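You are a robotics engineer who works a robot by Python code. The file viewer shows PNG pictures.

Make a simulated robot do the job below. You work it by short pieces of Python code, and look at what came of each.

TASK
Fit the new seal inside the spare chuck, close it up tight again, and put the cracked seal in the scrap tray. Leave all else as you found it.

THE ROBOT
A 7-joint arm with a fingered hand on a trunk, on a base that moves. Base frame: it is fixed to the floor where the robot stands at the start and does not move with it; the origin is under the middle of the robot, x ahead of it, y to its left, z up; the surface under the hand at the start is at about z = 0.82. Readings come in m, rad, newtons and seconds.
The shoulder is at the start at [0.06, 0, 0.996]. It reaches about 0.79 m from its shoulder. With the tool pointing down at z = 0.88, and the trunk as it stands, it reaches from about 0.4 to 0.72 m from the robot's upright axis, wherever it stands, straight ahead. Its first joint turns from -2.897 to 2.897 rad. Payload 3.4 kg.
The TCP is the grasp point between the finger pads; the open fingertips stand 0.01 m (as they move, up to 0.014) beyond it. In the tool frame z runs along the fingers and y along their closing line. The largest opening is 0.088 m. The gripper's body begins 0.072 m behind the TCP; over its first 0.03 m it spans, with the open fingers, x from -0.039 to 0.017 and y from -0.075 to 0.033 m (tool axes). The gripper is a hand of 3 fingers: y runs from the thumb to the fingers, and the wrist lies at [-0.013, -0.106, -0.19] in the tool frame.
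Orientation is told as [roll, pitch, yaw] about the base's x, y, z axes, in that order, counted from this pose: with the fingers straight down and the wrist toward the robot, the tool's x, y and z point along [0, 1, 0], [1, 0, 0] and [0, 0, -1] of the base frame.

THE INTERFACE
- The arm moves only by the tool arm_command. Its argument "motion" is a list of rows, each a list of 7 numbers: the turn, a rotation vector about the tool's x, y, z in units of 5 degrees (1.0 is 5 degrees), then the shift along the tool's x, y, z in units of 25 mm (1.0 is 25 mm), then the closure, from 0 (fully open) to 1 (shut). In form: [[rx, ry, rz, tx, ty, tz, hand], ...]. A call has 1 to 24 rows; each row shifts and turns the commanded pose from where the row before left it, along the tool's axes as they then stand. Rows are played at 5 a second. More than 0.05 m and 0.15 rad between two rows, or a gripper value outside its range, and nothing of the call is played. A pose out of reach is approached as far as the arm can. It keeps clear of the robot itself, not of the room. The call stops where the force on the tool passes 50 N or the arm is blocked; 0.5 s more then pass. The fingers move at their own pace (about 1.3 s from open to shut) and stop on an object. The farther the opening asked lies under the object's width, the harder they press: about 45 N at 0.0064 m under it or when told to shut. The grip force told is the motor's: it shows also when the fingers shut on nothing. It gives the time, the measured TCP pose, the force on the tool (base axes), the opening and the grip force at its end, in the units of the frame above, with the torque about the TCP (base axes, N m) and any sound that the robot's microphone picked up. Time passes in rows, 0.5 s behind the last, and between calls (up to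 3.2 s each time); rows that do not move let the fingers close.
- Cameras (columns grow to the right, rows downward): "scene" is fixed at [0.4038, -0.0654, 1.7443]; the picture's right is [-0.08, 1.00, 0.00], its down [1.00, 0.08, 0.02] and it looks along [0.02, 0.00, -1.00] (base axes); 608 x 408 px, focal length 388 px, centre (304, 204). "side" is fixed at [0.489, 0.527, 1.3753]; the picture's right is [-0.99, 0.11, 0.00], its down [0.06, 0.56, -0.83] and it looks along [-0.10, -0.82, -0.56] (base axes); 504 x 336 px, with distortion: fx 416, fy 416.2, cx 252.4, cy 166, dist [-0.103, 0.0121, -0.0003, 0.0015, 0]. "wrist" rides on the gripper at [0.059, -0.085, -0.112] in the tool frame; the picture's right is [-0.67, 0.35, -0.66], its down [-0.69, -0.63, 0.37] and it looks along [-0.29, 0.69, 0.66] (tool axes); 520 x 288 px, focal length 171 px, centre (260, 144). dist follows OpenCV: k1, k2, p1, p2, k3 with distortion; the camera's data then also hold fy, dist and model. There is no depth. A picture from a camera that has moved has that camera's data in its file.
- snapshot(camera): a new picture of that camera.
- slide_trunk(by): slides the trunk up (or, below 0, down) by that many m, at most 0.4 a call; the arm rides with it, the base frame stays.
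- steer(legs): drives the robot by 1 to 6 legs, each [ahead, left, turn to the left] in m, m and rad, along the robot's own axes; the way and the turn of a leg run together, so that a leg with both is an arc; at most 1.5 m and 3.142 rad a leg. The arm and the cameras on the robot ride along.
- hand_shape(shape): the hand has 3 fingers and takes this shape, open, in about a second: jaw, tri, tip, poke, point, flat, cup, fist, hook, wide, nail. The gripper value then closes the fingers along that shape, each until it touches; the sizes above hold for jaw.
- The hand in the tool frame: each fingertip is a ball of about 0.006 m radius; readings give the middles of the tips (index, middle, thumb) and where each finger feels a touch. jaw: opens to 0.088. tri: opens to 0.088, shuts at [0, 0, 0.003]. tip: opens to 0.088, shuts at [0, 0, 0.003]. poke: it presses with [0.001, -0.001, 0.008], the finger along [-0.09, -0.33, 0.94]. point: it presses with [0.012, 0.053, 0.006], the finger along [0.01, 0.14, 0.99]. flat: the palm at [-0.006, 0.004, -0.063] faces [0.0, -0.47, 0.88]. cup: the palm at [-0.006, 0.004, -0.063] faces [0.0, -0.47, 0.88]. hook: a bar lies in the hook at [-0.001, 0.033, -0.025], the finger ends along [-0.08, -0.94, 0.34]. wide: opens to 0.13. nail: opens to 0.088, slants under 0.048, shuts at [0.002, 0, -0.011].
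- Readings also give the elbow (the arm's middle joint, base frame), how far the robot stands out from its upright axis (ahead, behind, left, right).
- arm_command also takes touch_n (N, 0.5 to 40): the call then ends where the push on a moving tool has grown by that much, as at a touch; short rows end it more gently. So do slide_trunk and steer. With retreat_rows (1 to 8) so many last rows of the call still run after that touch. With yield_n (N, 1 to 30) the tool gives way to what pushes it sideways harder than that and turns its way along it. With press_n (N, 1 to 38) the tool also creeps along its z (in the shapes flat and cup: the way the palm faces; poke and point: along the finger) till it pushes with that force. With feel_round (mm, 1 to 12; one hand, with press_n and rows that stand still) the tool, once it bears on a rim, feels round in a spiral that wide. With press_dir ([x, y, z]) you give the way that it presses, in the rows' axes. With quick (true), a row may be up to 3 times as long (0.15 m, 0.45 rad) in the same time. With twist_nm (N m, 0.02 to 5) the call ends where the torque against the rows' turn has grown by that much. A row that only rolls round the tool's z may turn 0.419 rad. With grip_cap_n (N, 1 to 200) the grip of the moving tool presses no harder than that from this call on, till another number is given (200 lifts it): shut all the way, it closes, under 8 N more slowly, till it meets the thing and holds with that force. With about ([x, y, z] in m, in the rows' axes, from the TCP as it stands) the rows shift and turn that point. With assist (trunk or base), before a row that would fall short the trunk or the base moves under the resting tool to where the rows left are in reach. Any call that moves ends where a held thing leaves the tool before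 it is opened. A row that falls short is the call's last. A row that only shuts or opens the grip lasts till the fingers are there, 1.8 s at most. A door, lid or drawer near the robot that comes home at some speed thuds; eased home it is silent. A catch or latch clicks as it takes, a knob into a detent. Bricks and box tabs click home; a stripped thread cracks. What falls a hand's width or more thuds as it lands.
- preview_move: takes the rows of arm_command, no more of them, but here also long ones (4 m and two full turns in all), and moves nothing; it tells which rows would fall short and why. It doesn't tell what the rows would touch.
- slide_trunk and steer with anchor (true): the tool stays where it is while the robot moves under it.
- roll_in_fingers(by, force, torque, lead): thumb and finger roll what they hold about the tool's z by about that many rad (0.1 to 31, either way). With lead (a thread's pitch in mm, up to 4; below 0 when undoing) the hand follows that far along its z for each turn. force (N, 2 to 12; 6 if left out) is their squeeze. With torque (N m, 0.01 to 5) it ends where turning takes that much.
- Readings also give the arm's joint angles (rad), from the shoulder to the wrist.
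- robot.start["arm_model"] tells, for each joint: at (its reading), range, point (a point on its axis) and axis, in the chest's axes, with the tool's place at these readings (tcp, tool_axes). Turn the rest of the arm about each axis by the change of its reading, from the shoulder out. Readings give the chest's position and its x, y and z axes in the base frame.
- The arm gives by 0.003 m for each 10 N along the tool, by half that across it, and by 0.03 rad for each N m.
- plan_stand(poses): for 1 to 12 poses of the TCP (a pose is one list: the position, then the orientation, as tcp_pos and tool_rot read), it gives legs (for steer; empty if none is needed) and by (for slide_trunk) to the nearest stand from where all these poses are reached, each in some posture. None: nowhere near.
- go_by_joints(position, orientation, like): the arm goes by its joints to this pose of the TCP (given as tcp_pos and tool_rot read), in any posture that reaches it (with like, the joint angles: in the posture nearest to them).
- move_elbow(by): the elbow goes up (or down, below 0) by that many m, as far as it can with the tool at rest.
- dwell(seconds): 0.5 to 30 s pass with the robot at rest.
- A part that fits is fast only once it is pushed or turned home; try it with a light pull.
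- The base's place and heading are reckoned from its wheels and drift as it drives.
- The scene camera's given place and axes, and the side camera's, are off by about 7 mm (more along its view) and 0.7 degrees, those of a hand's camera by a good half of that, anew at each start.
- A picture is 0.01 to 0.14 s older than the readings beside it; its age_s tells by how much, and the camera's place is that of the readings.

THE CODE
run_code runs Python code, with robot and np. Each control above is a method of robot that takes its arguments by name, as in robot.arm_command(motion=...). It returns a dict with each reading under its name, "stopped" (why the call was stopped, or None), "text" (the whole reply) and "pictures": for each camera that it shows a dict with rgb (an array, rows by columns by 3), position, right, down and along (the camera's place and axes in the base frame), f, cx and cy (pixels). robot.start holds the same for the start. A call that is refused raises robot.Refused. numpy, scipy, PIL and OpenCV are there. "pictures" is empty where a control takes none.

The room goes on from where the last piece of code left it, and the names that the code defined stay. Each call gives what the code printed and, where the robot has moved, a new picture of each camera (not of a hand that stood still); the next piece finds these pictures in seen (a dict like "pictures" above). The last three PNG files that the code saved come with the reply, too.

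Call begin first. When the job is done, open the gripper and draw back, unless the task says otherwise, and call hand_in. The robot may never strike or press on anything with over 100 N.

Request:
begin()

```text
The code runs in /workdir/runs/start0.
time: 0.0
tcp_pos: [0.2687, -0.2785, 1.0127]
tool_rot: [0.0, 0.0, -0.001]
ft_force: [0.1, -0.3, 0.1]
ft_torque: [0.02, -0.07, 0.02]
finger_gap: 0.0874
gripper_force: 0.0
shape: jaw
fingertips: [[0.0056, 0.0486, 0.0018], [-0.0088, 0.05, 0.0032], [-0.0004, -0.0496, 0.0012]]
joint angles: [0.175, -0.225, -0.939, 1.984, 0.461, 1.042, -1.314]
elbow: [0.0147, -0.0188, 1.2523]
trunk travel left (down, up): [-0.469, 0.121]
robot x, y, heading: [-0.0012, -0.0013, -0.001]
stands out: [0.334, 0.245, 0.239, 0.336]
chest position: [-0.0005, 0.0006, 0.9953]
chest axes: [[1.0, 0.0, 0.0008], [0.0, 1.0, -0.0001], [-0.0008, 0.0001, 1.0]]
at 0 s; pictures: scene, wrist, side
```

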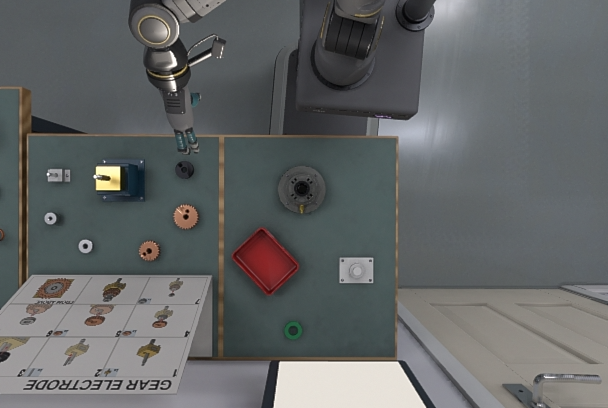

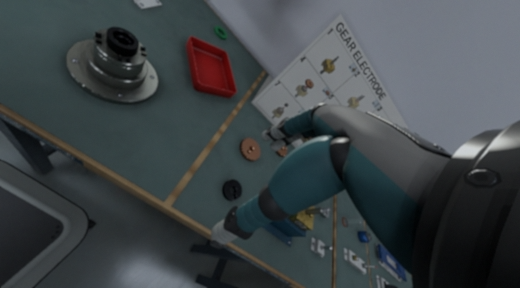

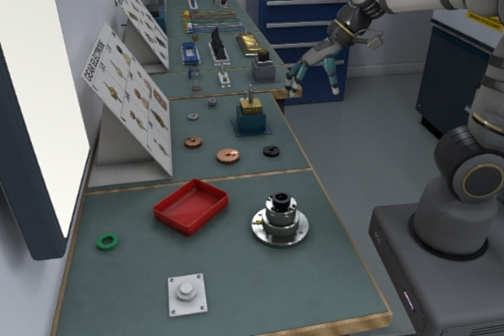

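```python
from PIL import Image
import json
P=robot.start['pictures']
for k,v in P.items():
    print(k,{a:b for a,b in v.items() if a!='rgb'})
print({k:v for k,v in robot.start.items() if k not in('pictures','text')})
def crop(rgb,box,s,name):
    im=Image.fromarray(rgb).crop(box); im=im.resize((int(im.width*s),int(im.height*s)),Image.BICUBIC); im.save(name)
crop(P['scene']['rgb'],(220,130,410,370),5,'a.png')
crop(P['side']['rgb'],(70,160,350,336),5,'b.png')
crop(P['wrist']['rgb'],(50,0,270,130),6,'c.png')
```

```text
scene {'position': array([ 0.4038, -0.0654,  1.7443]), 'right': array([-0.0769,  0.997 ,  0.0029]), 'down': array([0.9969, 0.0768, 0.0174]), 'along': array([ 0.0171,  0.0042, -0.9998]), 'f': 388.4, 'cx': 304.0, 'cy': 204.0, 'age_s': 0.095}
wrist {'position': array([ 0.1833, -0.2195,  1.1241]), 'right': array([ 0.3482, -0.6699,  0.6558]), 'down': array([-0.6288, -0.6857, -0.3666]), 'along': array([ 0.6952, -0.2847, -0.66  ]), 'f': 171.2, 'cx': 260.0, 'cy': 144.0, 'age_s': 0.096}
side {'position': array([0.489 , 0.527 , 1.3753]), 'right': array([-0.9934,  0.1149,  0.    ]), 'down': array([ 0.0644,  0.5569, -0.8281]), 'along': array([-0.0951, -0.8226, -0.5606]), 'f': 416.0, 'cx': 252.4, 'cy': 166.0, 'fy': 416.2, 'dist': array([-0.103 ,  0.0121, -0.0003,  0.0015,  0.    ]), 'model': 'radial', 'age_s': 0.109}
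{'stopped': None, 'time': 0.0, 'tcp_pos': [0.2687, -0.2785, 1.0127], 'tool_rot': [0.0, 0.0, -0.001], 'ft_force': [0.1, -0.3, 0.1], 'ft_torque': [0.02, -0.07, 0.02], 'finger_gap': 0.0874, 'gripper_force': 0.0, 'shape': 'jaw', 'fingertips': [[0.0056, 0.0486, 0.0018], [-0.0088, 0.05, 0.0032], [-0.0004, -0.0496, 0.0012]], 'joint angles': [0.175, -0.225, -0.939, 1.984, 0.461, 1.042, -1.314], 'elbow': [0.0147, -0.0188, 1.2523], 'trunk travel left (down, up)': [-0.469, 0.121], 'robot x, y, heading': [-0.0012, -0.0013, -0.001], 'stands out': [0.334, 0.245, 0.239, 0.336], 'chest position': [-0.0005, 0.0006, 0.9953], 'chest axes': [[1.0, 0.0, 0.0008], [0.0, 1.0, -0.0001], [-0.0008, 0.0001, 1.0]], 'arm_model': {'at': [0.17523, -0.22567, -0.93899, 1.98479, 0.46059, 1.04179, -1.31388], 'range': [[-2.86234, 2.86234], [-1.46608, 2.05949], [-2.56563, 2.56563], [0.03491, 2.56563], [-2.86234, 2.86234], [-2.00713, 2.00713], [-3.00197, 3.00197]], 'point': [[0.0607, -0.0001, -0.1532], [0.0608, -0.0001, 0.0003], [0.0437, 0.0029, 0.0765], [0.0183, -0.0207, 0.2586], [0.0648, -0.1148, 0.264], [0.1659, -0.2912, 0.2066], [0.208, -0.2912, 0.1507]], 'axis': [[-0.0008, 0.0001, -1.0], [0.1744, 0.9847, 0.0], [-0.2195, 0.0389, 0.9748], [0.8776, 0.4444, 0.1799], [0.4785, -0.835, -0.2717], [0.773, 0.2539, 0.5813], [0.601, 0.0, -0.7992]], 'slides': [False, False, False, False, False, False, False], 'tcp': [0.2716, -0.2785, 0.0167], 'tool_axes': [[0.0001, 1.0, 0.0001], [1.0, -0.0001, -0.001], [-0.001, 0.0001, -1.0]]}}
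at 0 s; pictures: a.png, b.png, c.png
```

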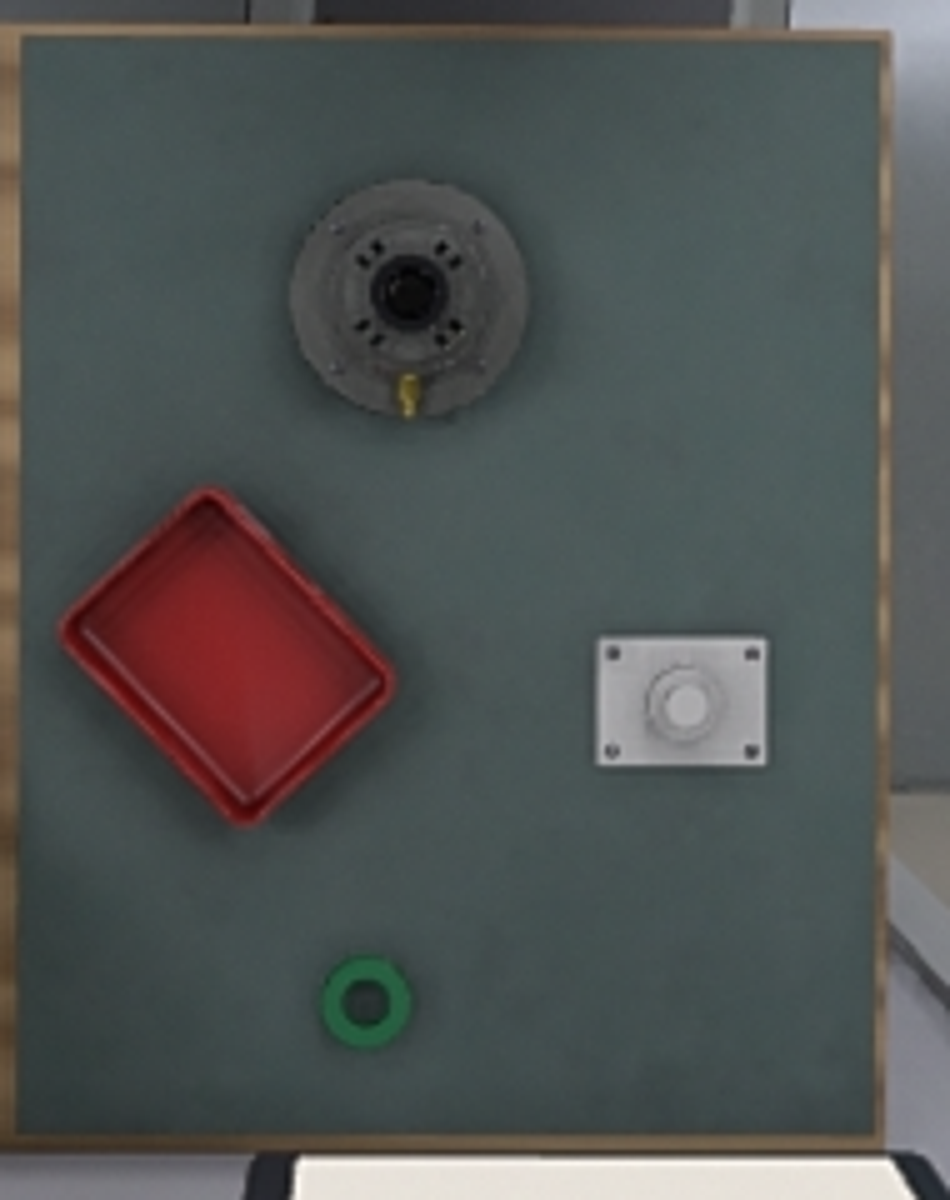

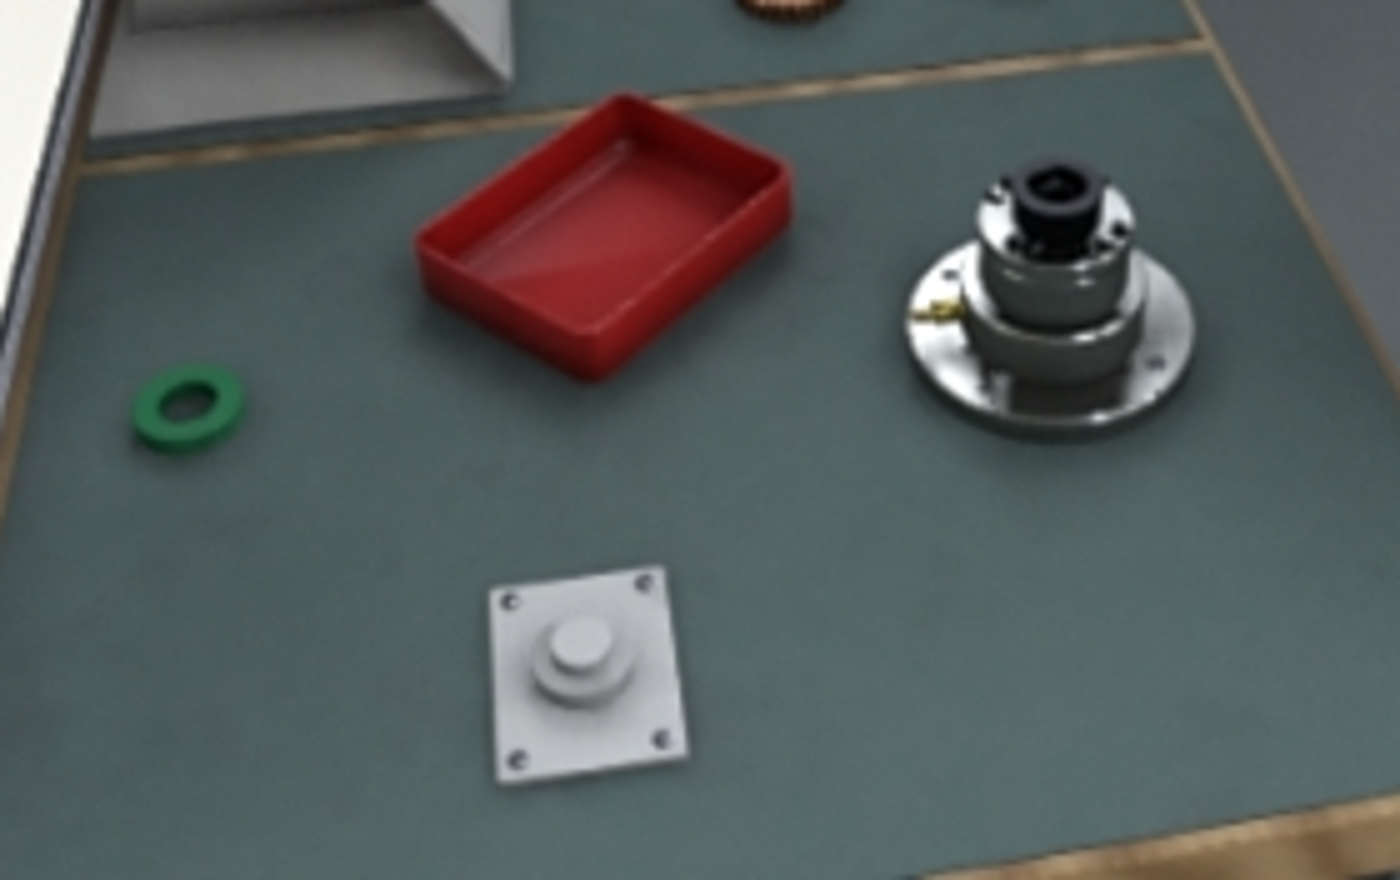

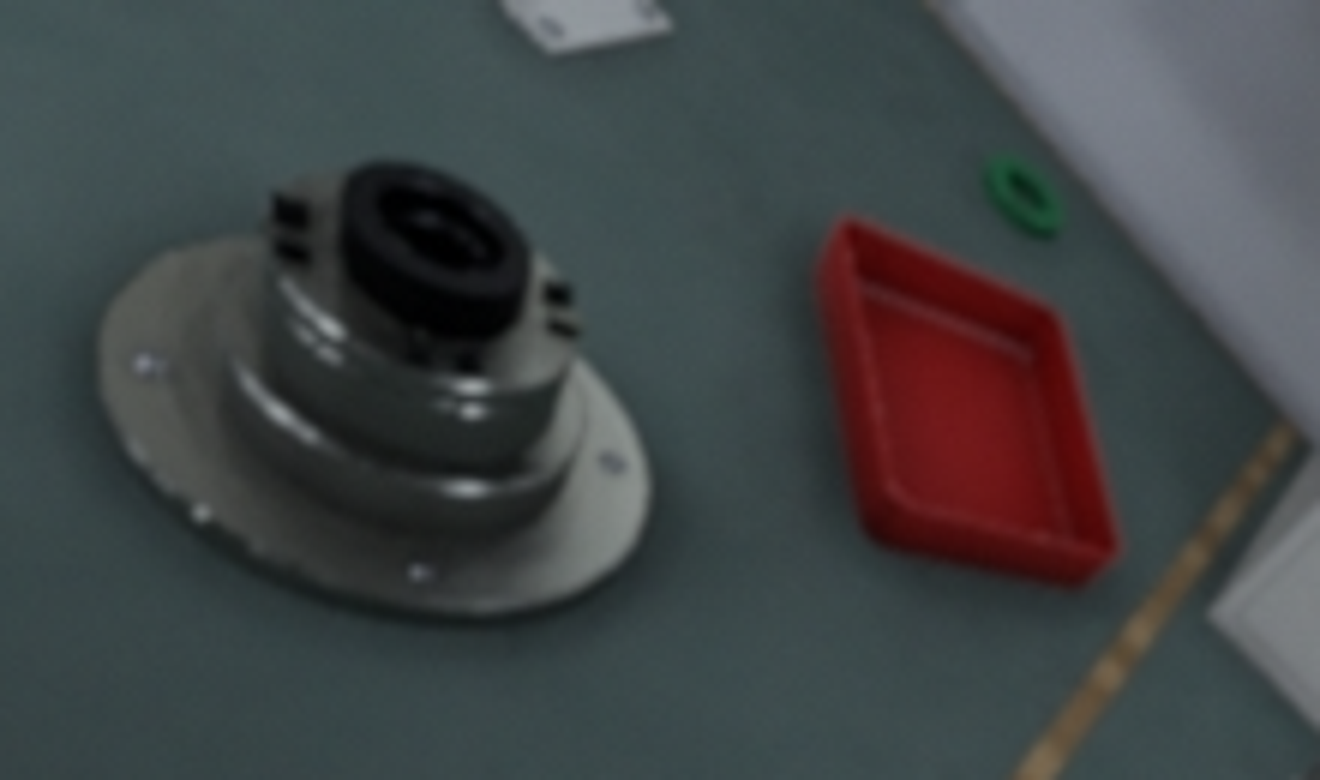

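```python
import cv2
from scipy.spatial.transform import Rotation as Rot
def ray(c,u,v):
    if 'dist' in c:
        K=np.array([[c['f'],0,c['cx']],[0,c.get('fy',c['f']),c['cy']],[0,0,1]])
        p=cv2.undistortPoints(np.array([[[u,v]]],float),K,np.array(c['dist'],float))[0,0]
    else: p=np.array([(u-c['cx'])/c['f'],(v-c['cy'])/c['f']])
    d=np.array(c['along'])+p[0]*np.array(c['right'])+p[1]*np.array(c['down'])
    return np.array(c['position']),d/np.linalg.norm(d)
def onz(c,u,v,z):
    o,d=ray(c,u,v); return o+d*(z-o[2])/d[2]
def tri(obs):
    A=np.zeros((3,3));b=np.zeros(3)
    rs=[ray(*o) for o in obs]
    for o,d in rs:
        M=np.eye(3)-np.outer(d,d);A+=M;b+=M@o
    p=np.linalg.solve(A,b)
    return p,[float(np.linalg.norm(np.cross(p-o,d))) for o,d in rs]
def proj(c,p):
    p=np.atleast_2d(p)-np.array(c['position'])
    q=np.stack([p@np.array(c['right']),p@np.array(c['down']),p@np.array(c['along'])],1)
    x=q[:,0]/q[:,2];y=q[:,1]/q[:,2]
    if 'dist' in c:
        k1,k2,p1,p2,k3=c['dist'];r2=x*x+y*y;g=1+k1*r2+k2*r2**2+k3*r2**3
        x,y=x*g+2*p1*x*y+p2*(r2+2*x*x),y*g+p1*(r2+2*y*y)+2*p2*x*y
    return np.stack([c['cx']+c['f']*x,c['cy']+c.get('fy',c['f'])*y],1)
np.set_printoptions(precision=4,suppress=True)
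S,D,W=P['scene'],P['side'],P['wrist']
print('cap top',tri([(S,220+409/5,130+293/5),(D,70+1057/5,160+185/5),(W,50+437/6,228/6)]))
print('seal',tri([(S,220+366/5,130+1002/5),(D,70+188/5,160+402/5),(W,50+1024/6,192/6)]))
print('peg top',tri([(S,220+686/5,130+705/5),(D,70+581/5,160+641/5)]))
print('plate corner',tri([(S,220+598/5,130+637/5),(D,70+665/5,160+567/5)]))
print('tray corners',tri([(S,220+208/5,130+487/5),(D,70+790/5,160+165/5)]),tri([(S,220+397/5,130+685/5),(D,70+592/5,160+335/5)]),tri([(S,220+245/5,130+827/5),(D,70+417/5,160+245/5)]),tri([(S,220+58/5,130+628/5),(D,70+625/5,160+92/5)]))
print('table corner',tri([(S,220+890/5,130+31/5),(D,391,314)]))
for pose in ([0.38,-0.065,0.92,0,0,0],[0.72,-0.06,0.83,0,0,0],[0.57,0.07,0.85,0,0,0]):
    print(pose,robot.plan_stand(poses=[pose])['text'])
```

```text
cap top (array([ 0.3747, -0.0645,  0.8999]), [0.011495420807751486, 0.0077004430516371515, 0.004445592337980139])
seal (array([ 0.7066, -0.0605,  0.8323]), [0.012250834582742448, 0.011751282237906766, 0.0030618534525091536])
peg top (array([0.5555, 0.0751, 0.8383]), [0.010450531798645139, 0.010450531798645118])
plate corner (array([0.5287, 0.0334, 0.8238]), [0.010804964969407152, 0.010804964969407025])
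tray corners (array([ 0.4707, -0.1537,  0.8498]), [0.009726908075705138, 0.009726908075705025]) (array([ 0.5532, -0.0602,  0.8495]), [0.011743076243962963, 0.01174307624396303]) (array([ 0.6245, -0.1259,  0.8455]), [0.012316651489232049, 0.0123166514892324]) (array([ 0.54  , -0.2185,  0.8469]), [0.011063653077883524, 0.011063653077883524])
table corner (array([0.2336, 0.1518, 0.8198]), [0.008619950387089095, 0.008619950387089109])
[0.38, -0.065, 0.92, 0, 0, 0] legs: []
by: 0.0
[0.72, -0.06, 0.83, 0, 0, 0] legs: [[0.225, -0.225, 0.0]]
by: -0.2
[0.57, 0.07, 0.85, 0, 0, 0] legs: []
by: 0.0
at 0 s; pictures: scene, wrist, side
```

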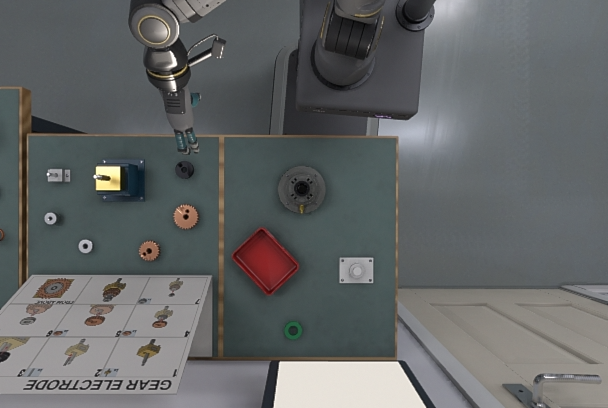

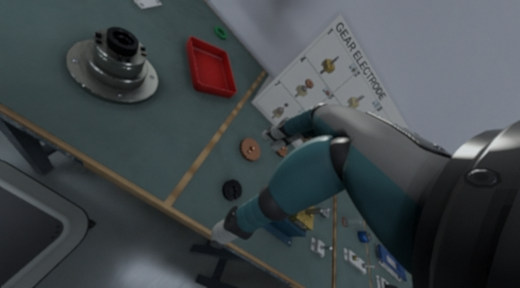

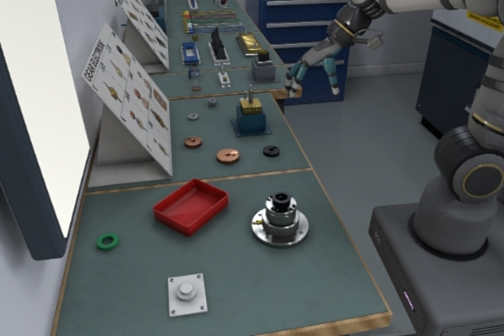

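```python
R0=np.array([[0,1,0],[1,0,0],[0,0,-1.]]).T
def Rof(rpy): return Rot.from_euler('xyz',rpy).as_matrix()@R0
def rpyof(R): return Rot.from_matrix(R@R0.T).as_euler('xyz')
st={'last':robot.start,'g':0.0}
LOG=[]
def keep(r):
    st['last']=r
    if r.get('pictures') and 'wrist' in r['pictures']: LOG.append((r['tcp_pos'],r['tool_rot'],r['pictures']['wrist']))
    return r
def brief(r,extra=()):
    ks=['time','stopped','tcp_pos','tool_rot','ft_force','ft_torque','finger_gap','gripper_force']+list(extra)
    print({k:r.get(k) for k in ks})
def cur():
    r=st['last']; return np.array(r['tcp_pos']),Rof(r['tool_rot'])
def rows_to(p,R,g=None,step=0.02,astep=0.1,start=None,nmin=1):
    p0,Ra=start if start is not None else cur()
    if g is None: g=st['g']
    p=np.array(p,float)
    rv=Rot.from_matrix(Ra.T@R).as_rotvec()
    n=int(max(nmin,np.ceil(np.linalg.norm(p-p0)/step),np.ceil(np.linalg.norm(rv)/astep)))
    rows=[];Rc=Ra.copy();dR=Rot.from_rotvec(rv/n).as_matrix()
    for i in range(n):
        t=Rc.T@((p-p0)/n)
        rows.append([*map(float,rv/n/np.radians(5)),*map(float,t/0.025),float(g)])
        Rc=Rc@dR
    return rows
def go(p,rpy=None,g=None,step=0.02,astep=0.1,nmin=1,show=True,**kw):
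    R=cur()[1] if rpy is None else (rpy if np.shape(rpy)==(3,3) else Rof(rpy))
    rows=rows_to(p,R,g,step,astep,nmin=nmin)
    if g is not None: st['g']=g
    for i in range(0,len(rows),24):
        r=keep(robot.arm_command(motion=rows[i:i+24],**kw))
        if r['stopped']: break
    if show: brief(r)
    return r
def pv(p,rpy,start=None):
    return robot.preview_move(motion=rows_to(p,Rof(rpy),step=0.05,astep=0.2,start=start))['text']
print(tri([(S,400,361),(D,45,256)]), tri([(S,270,361),(D,66,235)]))
print(pv([0.375,-0.065,0.98],[0,0,0]))
```

```text
(array([0.7055, 0.1461, 1.    ]), [0.0007567062535512863, 0.0007567062535513044]) (array([ 0.8023, -0.1153,  0.8002]), [0.006691151317311609, 0.006691151317311611])
every row is in reach
fingertips at the last pose, as now bent (base frame): [[0.426, -0.06, 0.978], [0.427, -0.074, 0.977], [0.327, -0.065, 0.979]]
at 0 s; pictures: scene, wrist, side
```

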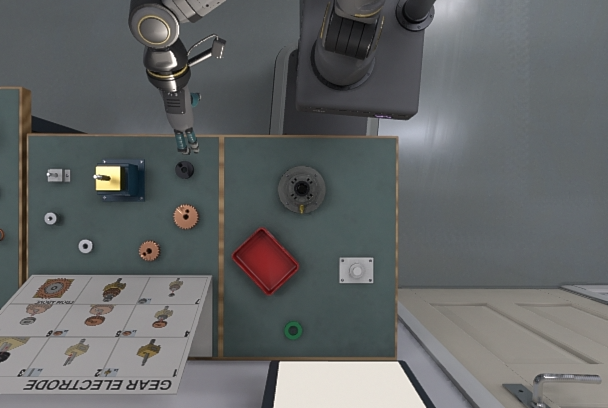

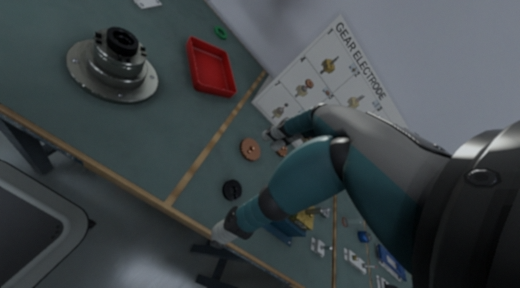

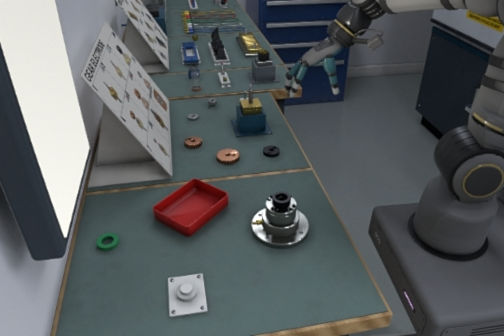

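```python
r=go([0.40,-0.11,1.0],[0,0,0]); print(r['text'])
r=go([0.43,-0.11,0.95],[0,0,0]); print(r['text'])
def wcrop(c,p,half=60,s=8,name='c.png',gain=1.0,gamma=1.0):
    u,v=proj(c,p)[0]; u=int(round(u));v=int(round(v))
    rgb=(np.clip((c['rgb']/255.)**gamma*gain,0,1)*255).astype(np.uint8)
    crop(rgb,(u-half,v-half,u+half,v+half),s,name); print(name,'origin',u-half,v-half,'scale',s)
wcrop(r['pictures']['wrist'],[0.375,-0.065,0.89],70,7,gamma=0.6)
```

```text
{'time': 3.4, 'stopped': None, 'tcp_pos': [0.4015, -0.1096, 0.9992], 'tool_rot': [0.0, -0.001, -0.001], 'ft_force': [0.2, 0.0, 0.0], 'ft_torque': [0.0, 0.0, 0.01], 'finger_gap': 0.0875, 'gripper_force': 0.0}
time: 3.4
tcp_pos: [0.4015, -0.1096, 0.9992]
tool_rot: [0.0, -0.001, -0.001]
ft_force: [0.2, 0.0, 0.0]
ft_torque: [0.0, 0.0, 0.01]
finger_gap: 0.0875
gripper_force: 0.0
shape: jaw
fingertips: [[0.0056, 0.0486, 0.0018], [-0.0088, 0.05, 0.0032], [-0.0004, -0.0496, 0.0012]]
joint angles: [0.131, -0.295, -0.298, 2.175, 0.283, 0.677, -0.613]
elbow: [0.0163, -0.0053, 1.255]
joints allow a turn about the tool's z of: [2.967, -2.443]
trunk travel left (down, up): [-0.469, 0.121]
robot x, y, heading: [-0.0012, -0.0013, -0.001]
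stands out: [0.465, 0.245, 0.239, 0.237]
chest position: [-0.0003, 0.0009, 0.9953]
chest axes: [[1.0, 0.0, 0.0006], [0.0, 1.0, -0.0004], [-0.0006, 0.0004, 1.0]]
{'time': 4.5, 'stopped': None, 'tcp_pos': [0.4305, -0.1109, 0.9489], 'tool_rot': [0.0, 0.002, -0.001], 'ft_force': [0.1, -0.2, 0.0], 'ft_torque': [0.04, 0.0, 0.0], 'finger_gap': 0.0875, 'gripper_force': 0.0}
time: 4.5
tcp_pos: [0.4305, -0.1109, 0.9489]
tool_rot: [0.0, 0.002, -0.001]
ft_force: [0.1, -0.2, 0.0]
ft_torque: [0.04, 0.0, 0.0]
finger_gap: 0.0875
gripper_force: 0.0
shape: jaw
fingertips: [[0.0056, 0.0486, 0.0018], [-0.0088, 0.05, 0.0032], [-0.0004, -0.0496, 0.0012]]
joint angles: [0.068, -0.129, -0.351, 2.19, 0.433, 0.517, -0.745]
elbow: [0.0566, -0.0108, 1.2604]
joints allow a turn about the tool's z of: [0.0, -2.618]
trunk travel left (down, up): [-0.469, 0.121]
robot x, y, heading: [-0.0012, -0.0013, -0.001]
stands out: [0.494, 0.245, 0.239, 0.236]
chest position: [-0.0001, 0.0009, 0.9953]
chest axes: [[1.0, 0.0, 0.0004], [0.0, 1.0, -0.0004], [-0.0004, 0.0004, 1.0]]
Traceback (most recent call last):
  File "code4", line 8, in <module>
    wcrop(r['pictures']['wrist'],[0.375,-0.065,0.89],70,7,gamma=0.6)
          ~~~~~~~~~~~~~^^^^^^^^^
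KeyError: 'wrist'
at 4 s; pictures: scene, wrist, side
```

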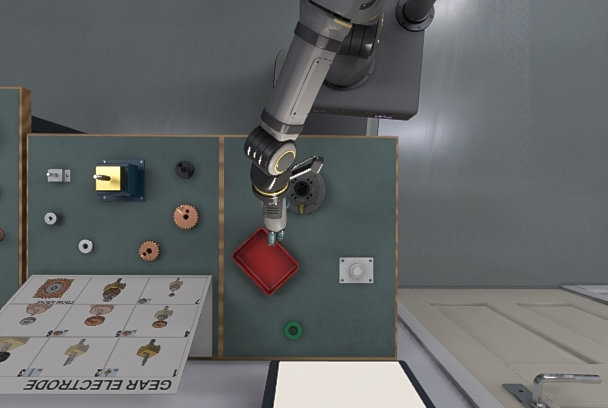

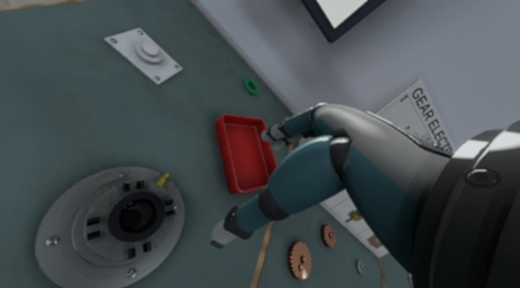

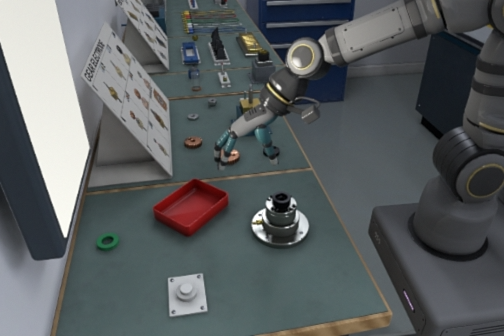

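```python
SN={}
def snap(name,cam='wrist',n=1):
    cs=[robot.snapshot(camera=cam)['pictures'][cam] for i in range(n)]
    c=dict(cs[-1]); c['rgb']=np.mean([x['rgb'].astype(float) for x in cs],0).round().astype(np.uint8)
    c['tcp']=cur()
    SN[name]=c; return c
c=snap('w1',n=4)
print({a:b for a,b in c.items() if a!='rgb'})
wcrop(c,[0.375,-0.065,0.89],70,7,gamma=0.55)
```

```text
{'position': array([ 0.3441, -0.0515,  1.0616]), 'right': array([ 0.3484, -0.6701,  0.6554]), 'down': array([-0.6298, -0.6852, -0.3658]), 'along': array([ 0.6943, -0.2853, -0.6607]), 'f': 171.2, 'cx': 260.0, 'cy': 144.0, 'age_s': 0.092, 'tcp': (array([ 0.4305, -0.1109,  0.9489]), array([[ 0.001,  1.   , -0.002],
       [ 1.   , -0.001,  0.   ],
       [ 0.   , -0.002, -1.   ]]))}
c.png origin 76 139 scale 7
at 4 s; pictures: c.png
```

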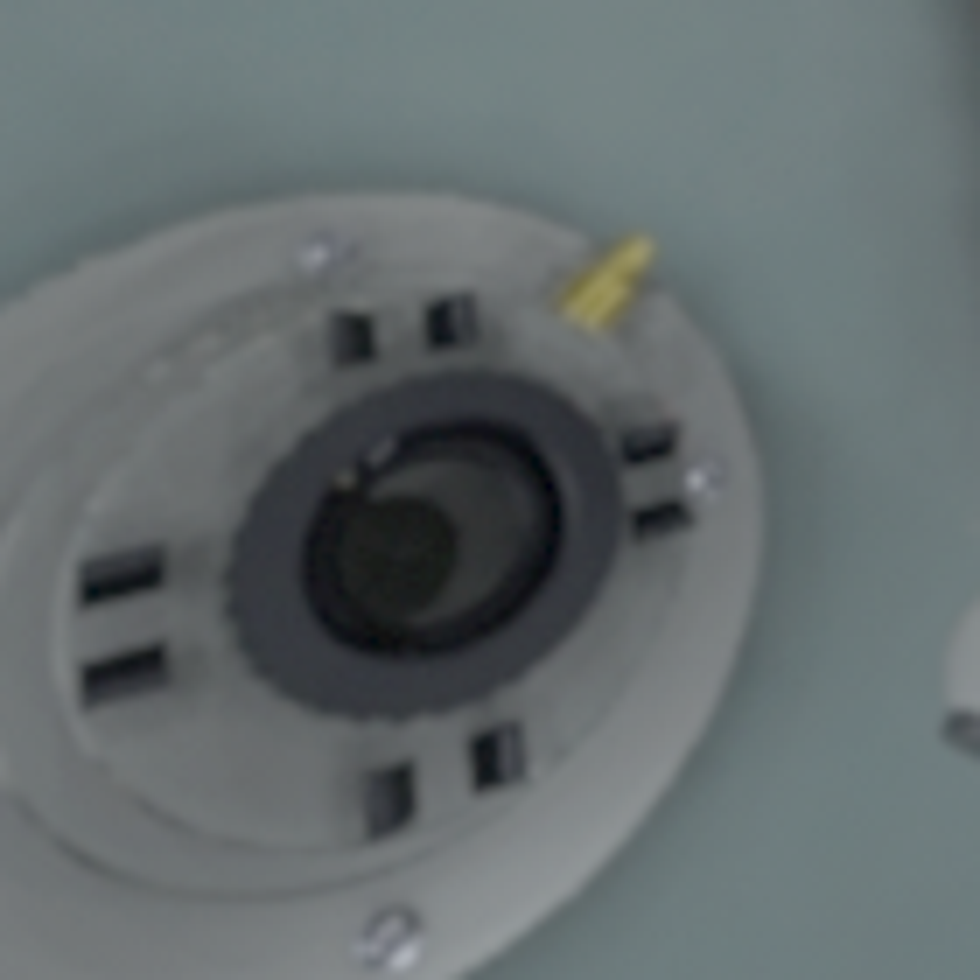

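```python
for pose in ([0.707,-0.06,0.828,0,0,0],[0.69,-0.06,0.828,0,0,0],[0.715,-0.06,0.828,0,0,0],[0.375,-0.065,0.89,0,0,0],[0.375,-0.065,0.89,0,0,1.0],[0.375,-0.065,0.89,0,0,-1.0],[0.375,-0.065,0.89,0,0,1.57],[0.375,-0.065,0.89,0,0,-1.57]):
    print(pose,robot.plan_stand(poses=[pose])['text'].replace('\n',' '),'|',pv(pose[:3],pose[3:]).replace('\n',' ')[:400])
```

```text
[0.707, -0.06, 0.828, 0, 0, 0] legs: [[0.15, -0.3, 0.0]] by: 0.1 | every row is in reach fingertips at the last pose, as now bent (base frame): [[0.755, -0.053, 0.828], [0.756, -0.067, 0.827], [0.656, -0.058, 0.828]]
[0.69, -0.06, 0.828, 0, 0, 0] legs: [[0.15, -0.225, 0.0]] by: -0.2 | every row is in reach fingertips at the last pose, as now bent (base frame): [[0.739, -0.053, 0.827], [0.74, -0.067, 0.826], [0.64, -0.058, 0.828]]
[0.715, -0.06, 0.828, 0, 0, 0] legs: [[0.225, -0.225, 0.0]] by: -0.2 | every row is in reach fingertips at the last pose, as now bent (base frame): [[0.764, -0.053, 0.828], [0.765, -0.067, 0.827], [0.665, -0.058, 0.828]]
[0.375, -0.065, 0.89, 0, 0, 0] legs: [] by: 0.0 | every row is in reach fingertips at the last pose, as now bent (base frame): [[0.423, -0.059, 0.889], [0.424, -0.073, 0.888], [0.324, -0.065, 0.89]]
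[0.375, -0.065, 0.89, 0, 0, 1.0] legs: [] by: 0.0 | every row is in reach fingertips at the last pose, as now bent (base frame): [[0.397, -0.021, 0.889], [0.409, -0.027, 0.888], [0.348, -0.107, 0.89]]
[0.375, -0.065, 0.89, 0, 0, -1.0] legs: [] by: 0.0 | every row is in reach fingertips at the last pose, as now bent (base frame): [[0.405, -0.103, 0.889], [0.394, -0.111, 0.888], [0.347, -0.023, 0.89]]
[0.375, -0.065, 0.89, 0, 0, 1.57] legs: [] by: 0.0 | every row is in reach fingertips at the last pose, as now bent (base frame): [[0.369, -0.015, 0.889], [0.383, -0.014, 0.888], [0.375, -0.114, 0.89]]
[0.375, -0.065, 0.89, 0, 0, -1.57] legs: [] by: 0.0 | every row is in reach fingertips at the last pose, as now bent (base frame): [[0.38, -0.113, 0.889], [0.366, -0.114, 0.888], [0.374, -0.014, 0.89]]
at 4 s; pictures: scene, wrist, side
```

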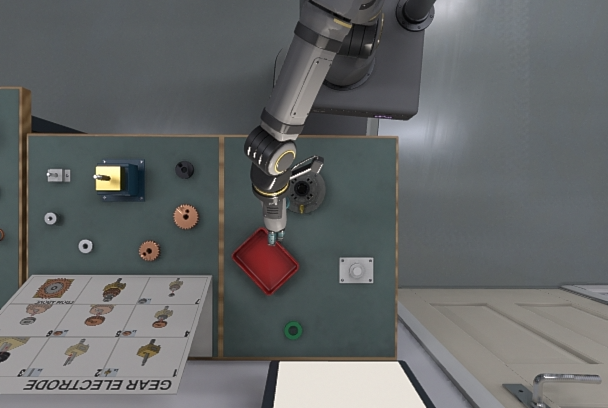

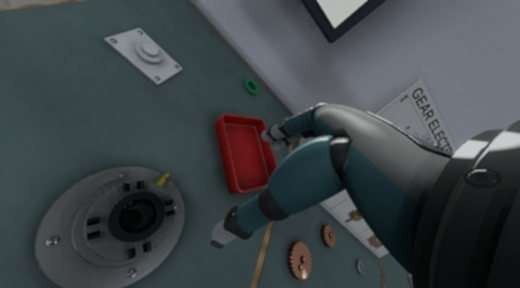

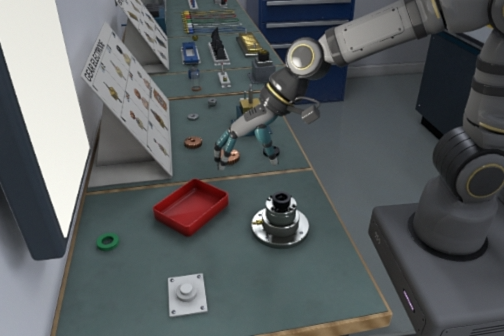

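```python
def settle(p,rpy,**kw):
    r=go(p,rpy,show=False,**kw)
    r=keep(robot.dwell(seconds=0.5)); return r
C=np.array([0.375,-0.065,0.89])
r=settle([0.375,-0.065,0.945],[0,0,0]); brief(r,['joint angles','elbow']); c=snap('w2',n=3); wcrop(c,C,60,8,'a.png',gamma=0.55)
r=settle([0.375,-0.065,0.945],[0,0,1.2]); brief(r,['joint angles','elbow']); c=snap('w3',n=3); wcrop(c,C,60,8,'b.png',gamma=0.55)
```

```text
{'time': 6.3, 'stopped': None, 'tcp_pos': [0.3745, -0.0649, 0.9457], 'tool_rot': [0.0, -0.001, -0.001], 'ft_force': [-1.1, -0.1, 0.4], 'ft_torque': [0.0, -0.03, -0.01], 'finger_gap': 0.0875, 'gripper_force': 0.1, 'joint angles': [0.127, -0.403, -0.197, 2.45, 0.262, 0.485, -0.527], 'elbow': [-0.0145, 0.0008, 1.2503]}
a.png origin 164 128 scale 8
{'time': 9.8, 'stopped': None, 'tcp_pos': [0.3758, -0.0645, 0.9444], 'tool_rot': [-0.007, 0.003, 1.204], 'ft_force': [-0.5, -0.1, 0.3], 'ft_torque': [0.01, 0.01, 0.0], 'finger_gap': 0.0875, 'gripper_force': 0.1, 'joint angles': [-0.283, 0.061, -0.831, 2.033, 0.712, 1.285, -2.04], 'elbow': [0.1024, -0.0144, 1.2517]}
b.png origin 163 129 scale 8
at 10 s; pictures: scene, wrist, side, a.png, b.png
```

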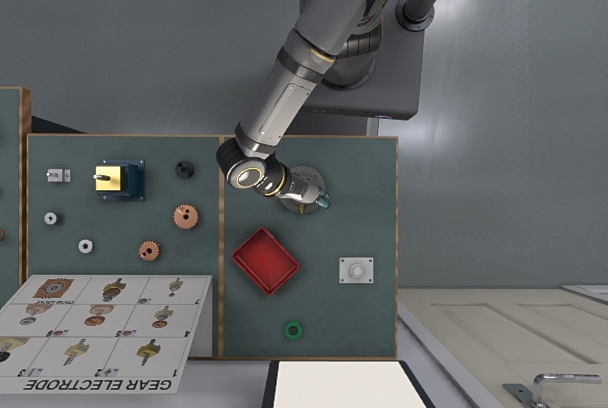

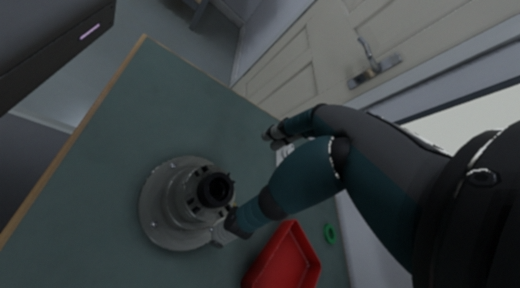

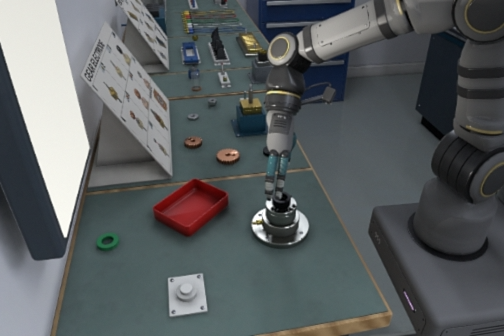

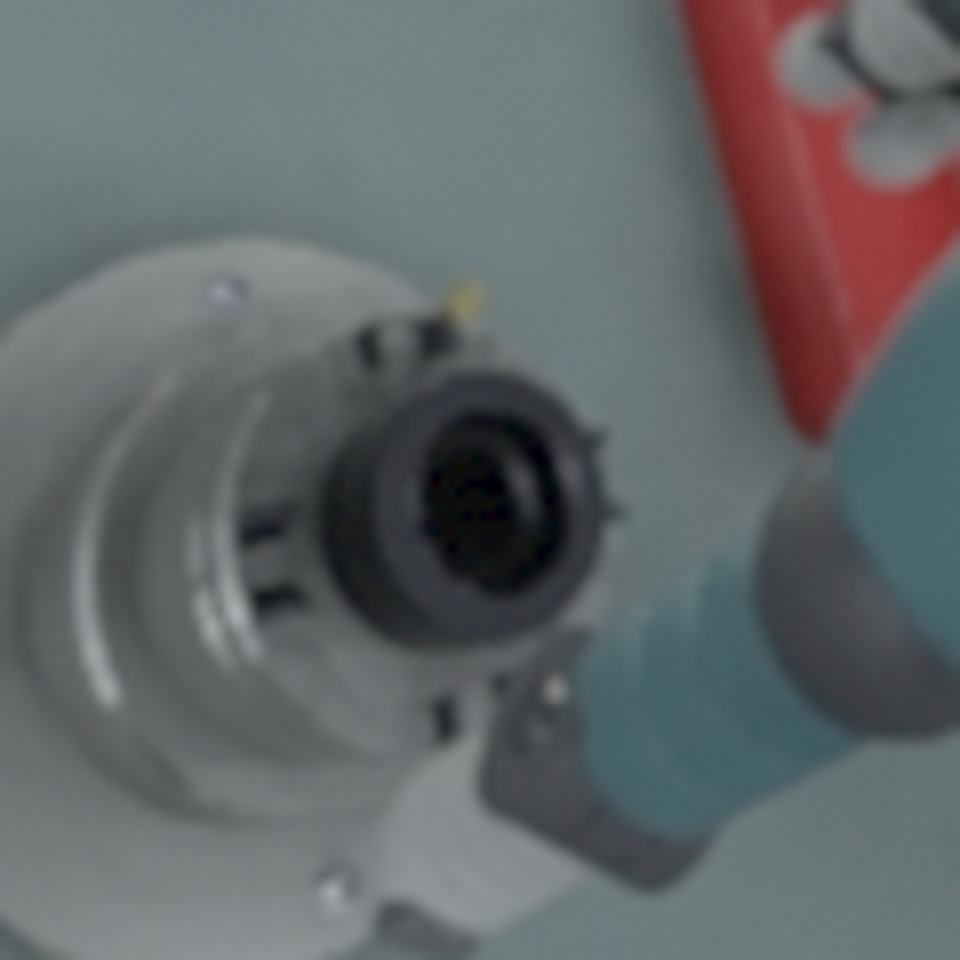

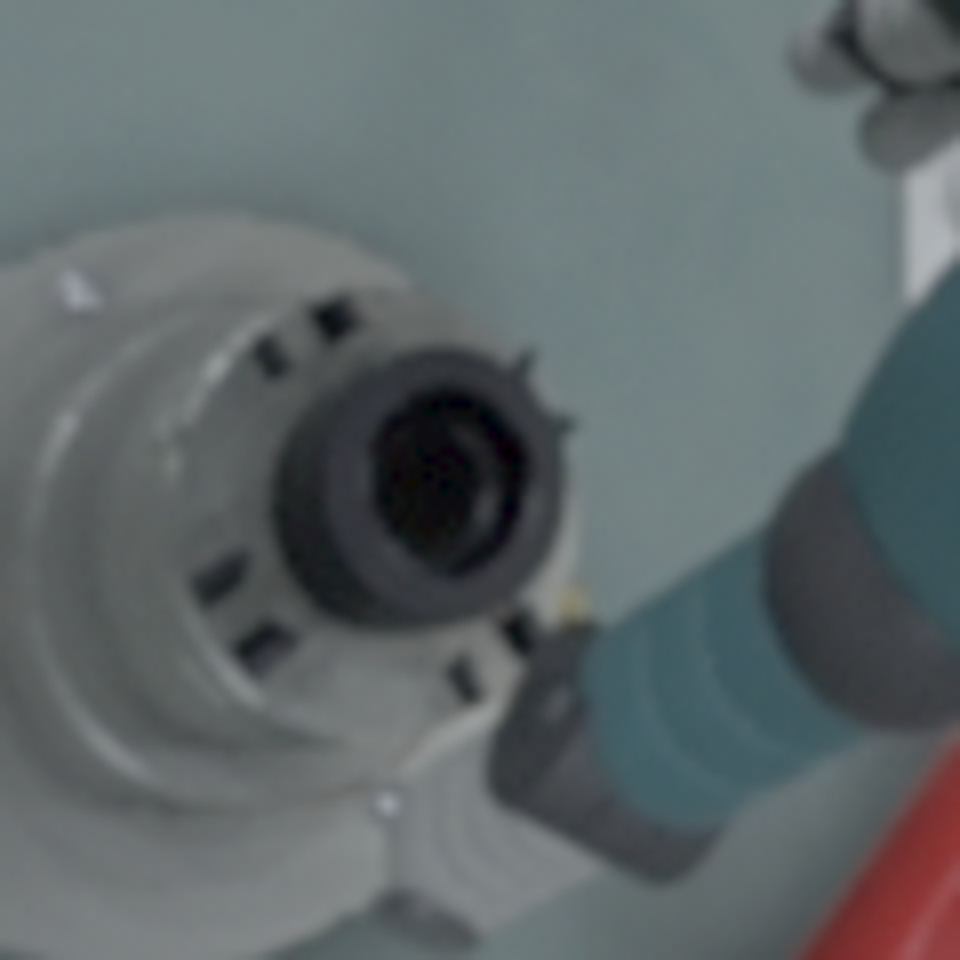

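```python
r=settle([0.385,-0.045,0.945],[0,0,2.2]); brief(r,['joint angles','elbow']); c=snap('w4',n=3); wcrop(c,C,60,8,'a.png',gamma=0.55)
r=settle([0.39,-0.075,0.945],[0,0,0.6]); brief(r,['joint angles','elbow']); c=snap('w5',n=3); wcrop(c,C,60,8,'b.png',gamma=0.55)
print(pv([0.40,-0.07,0.945],[0,0,-1.0]))
r=settle([0.40,-0.08,0.945],[0,0,-1.0]); brief(r,['joint angles','elbow']); c=snap('w6',n=3); wcrop(c,C,60,8,'c.png',gamma=0.55)
```

```text
{'time': 12.8, 'stopped': None, 'tcp_pos': [0.3847, -0.0466, 0.946], 'tool_rot': [-0.001, -0.003, 2.199], 'ft_force': [-0.8, -0.5, 1.1], 'ft_torque': [-0.02, -0.01, 0.03], 'finger_gap': 0.0875, 'gripper_force': 0.1, 'joint angles': [-0.208, 0.398, -0.628, 1.651, 0.529, 1.765, -2.71], 'elbow': [0.186, 0.006, 1.2274]}
a.png origin 144 126 scale 8
{'time': 16.9, 'stopped': None, 'tcp_pos': [0.3879, -0.0731, 0.944], 'tool_rot': [0.006, -0.003, 0.603], 'ft_force': [0.0, 0.4, 0.1], 'ft_torque': [0.0, 0.01, -0.01], 'finger_gap': 0.0875, 'gripper_force': 0.0, 'joint angles': [-0.258, -0.166, -0.742, 2.213, 0.637, 0.841, -1.477], 'elbow': [0.0475, -0.0267, 1.2565]}
b.png origin 150 123 scale 8
every row is in reach
fingertips at the last pose, as now bent (base frame): [[0.432, -0.109, 0.943], [0.42, -0.117, 0.942], [0.374, -0.028, 0.944]]
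{'time': 21.2, 'stopped': None, 'tcp_pos': [0.4006, -0.08, 0.9455], 'tool_rot': [0.001, 0.001, -1.005], 'ft_force': [0.3, -0.4, -0.2], 'ft_torque': [-0.01, 0.01, -0.01], 'finger_gap': 0.0875, 'gripper_force': 0.2, 'joint angles': [0.812, -0.255, 0.745, 2.264, -0.52, 0.74, 1.288], 'elbow': [0.051, 0.047, 1.255]}
c.png origin 159 158 scale 8
at 21 s; pictures: scene, wrist, side, a.png, b.png, c.png
```

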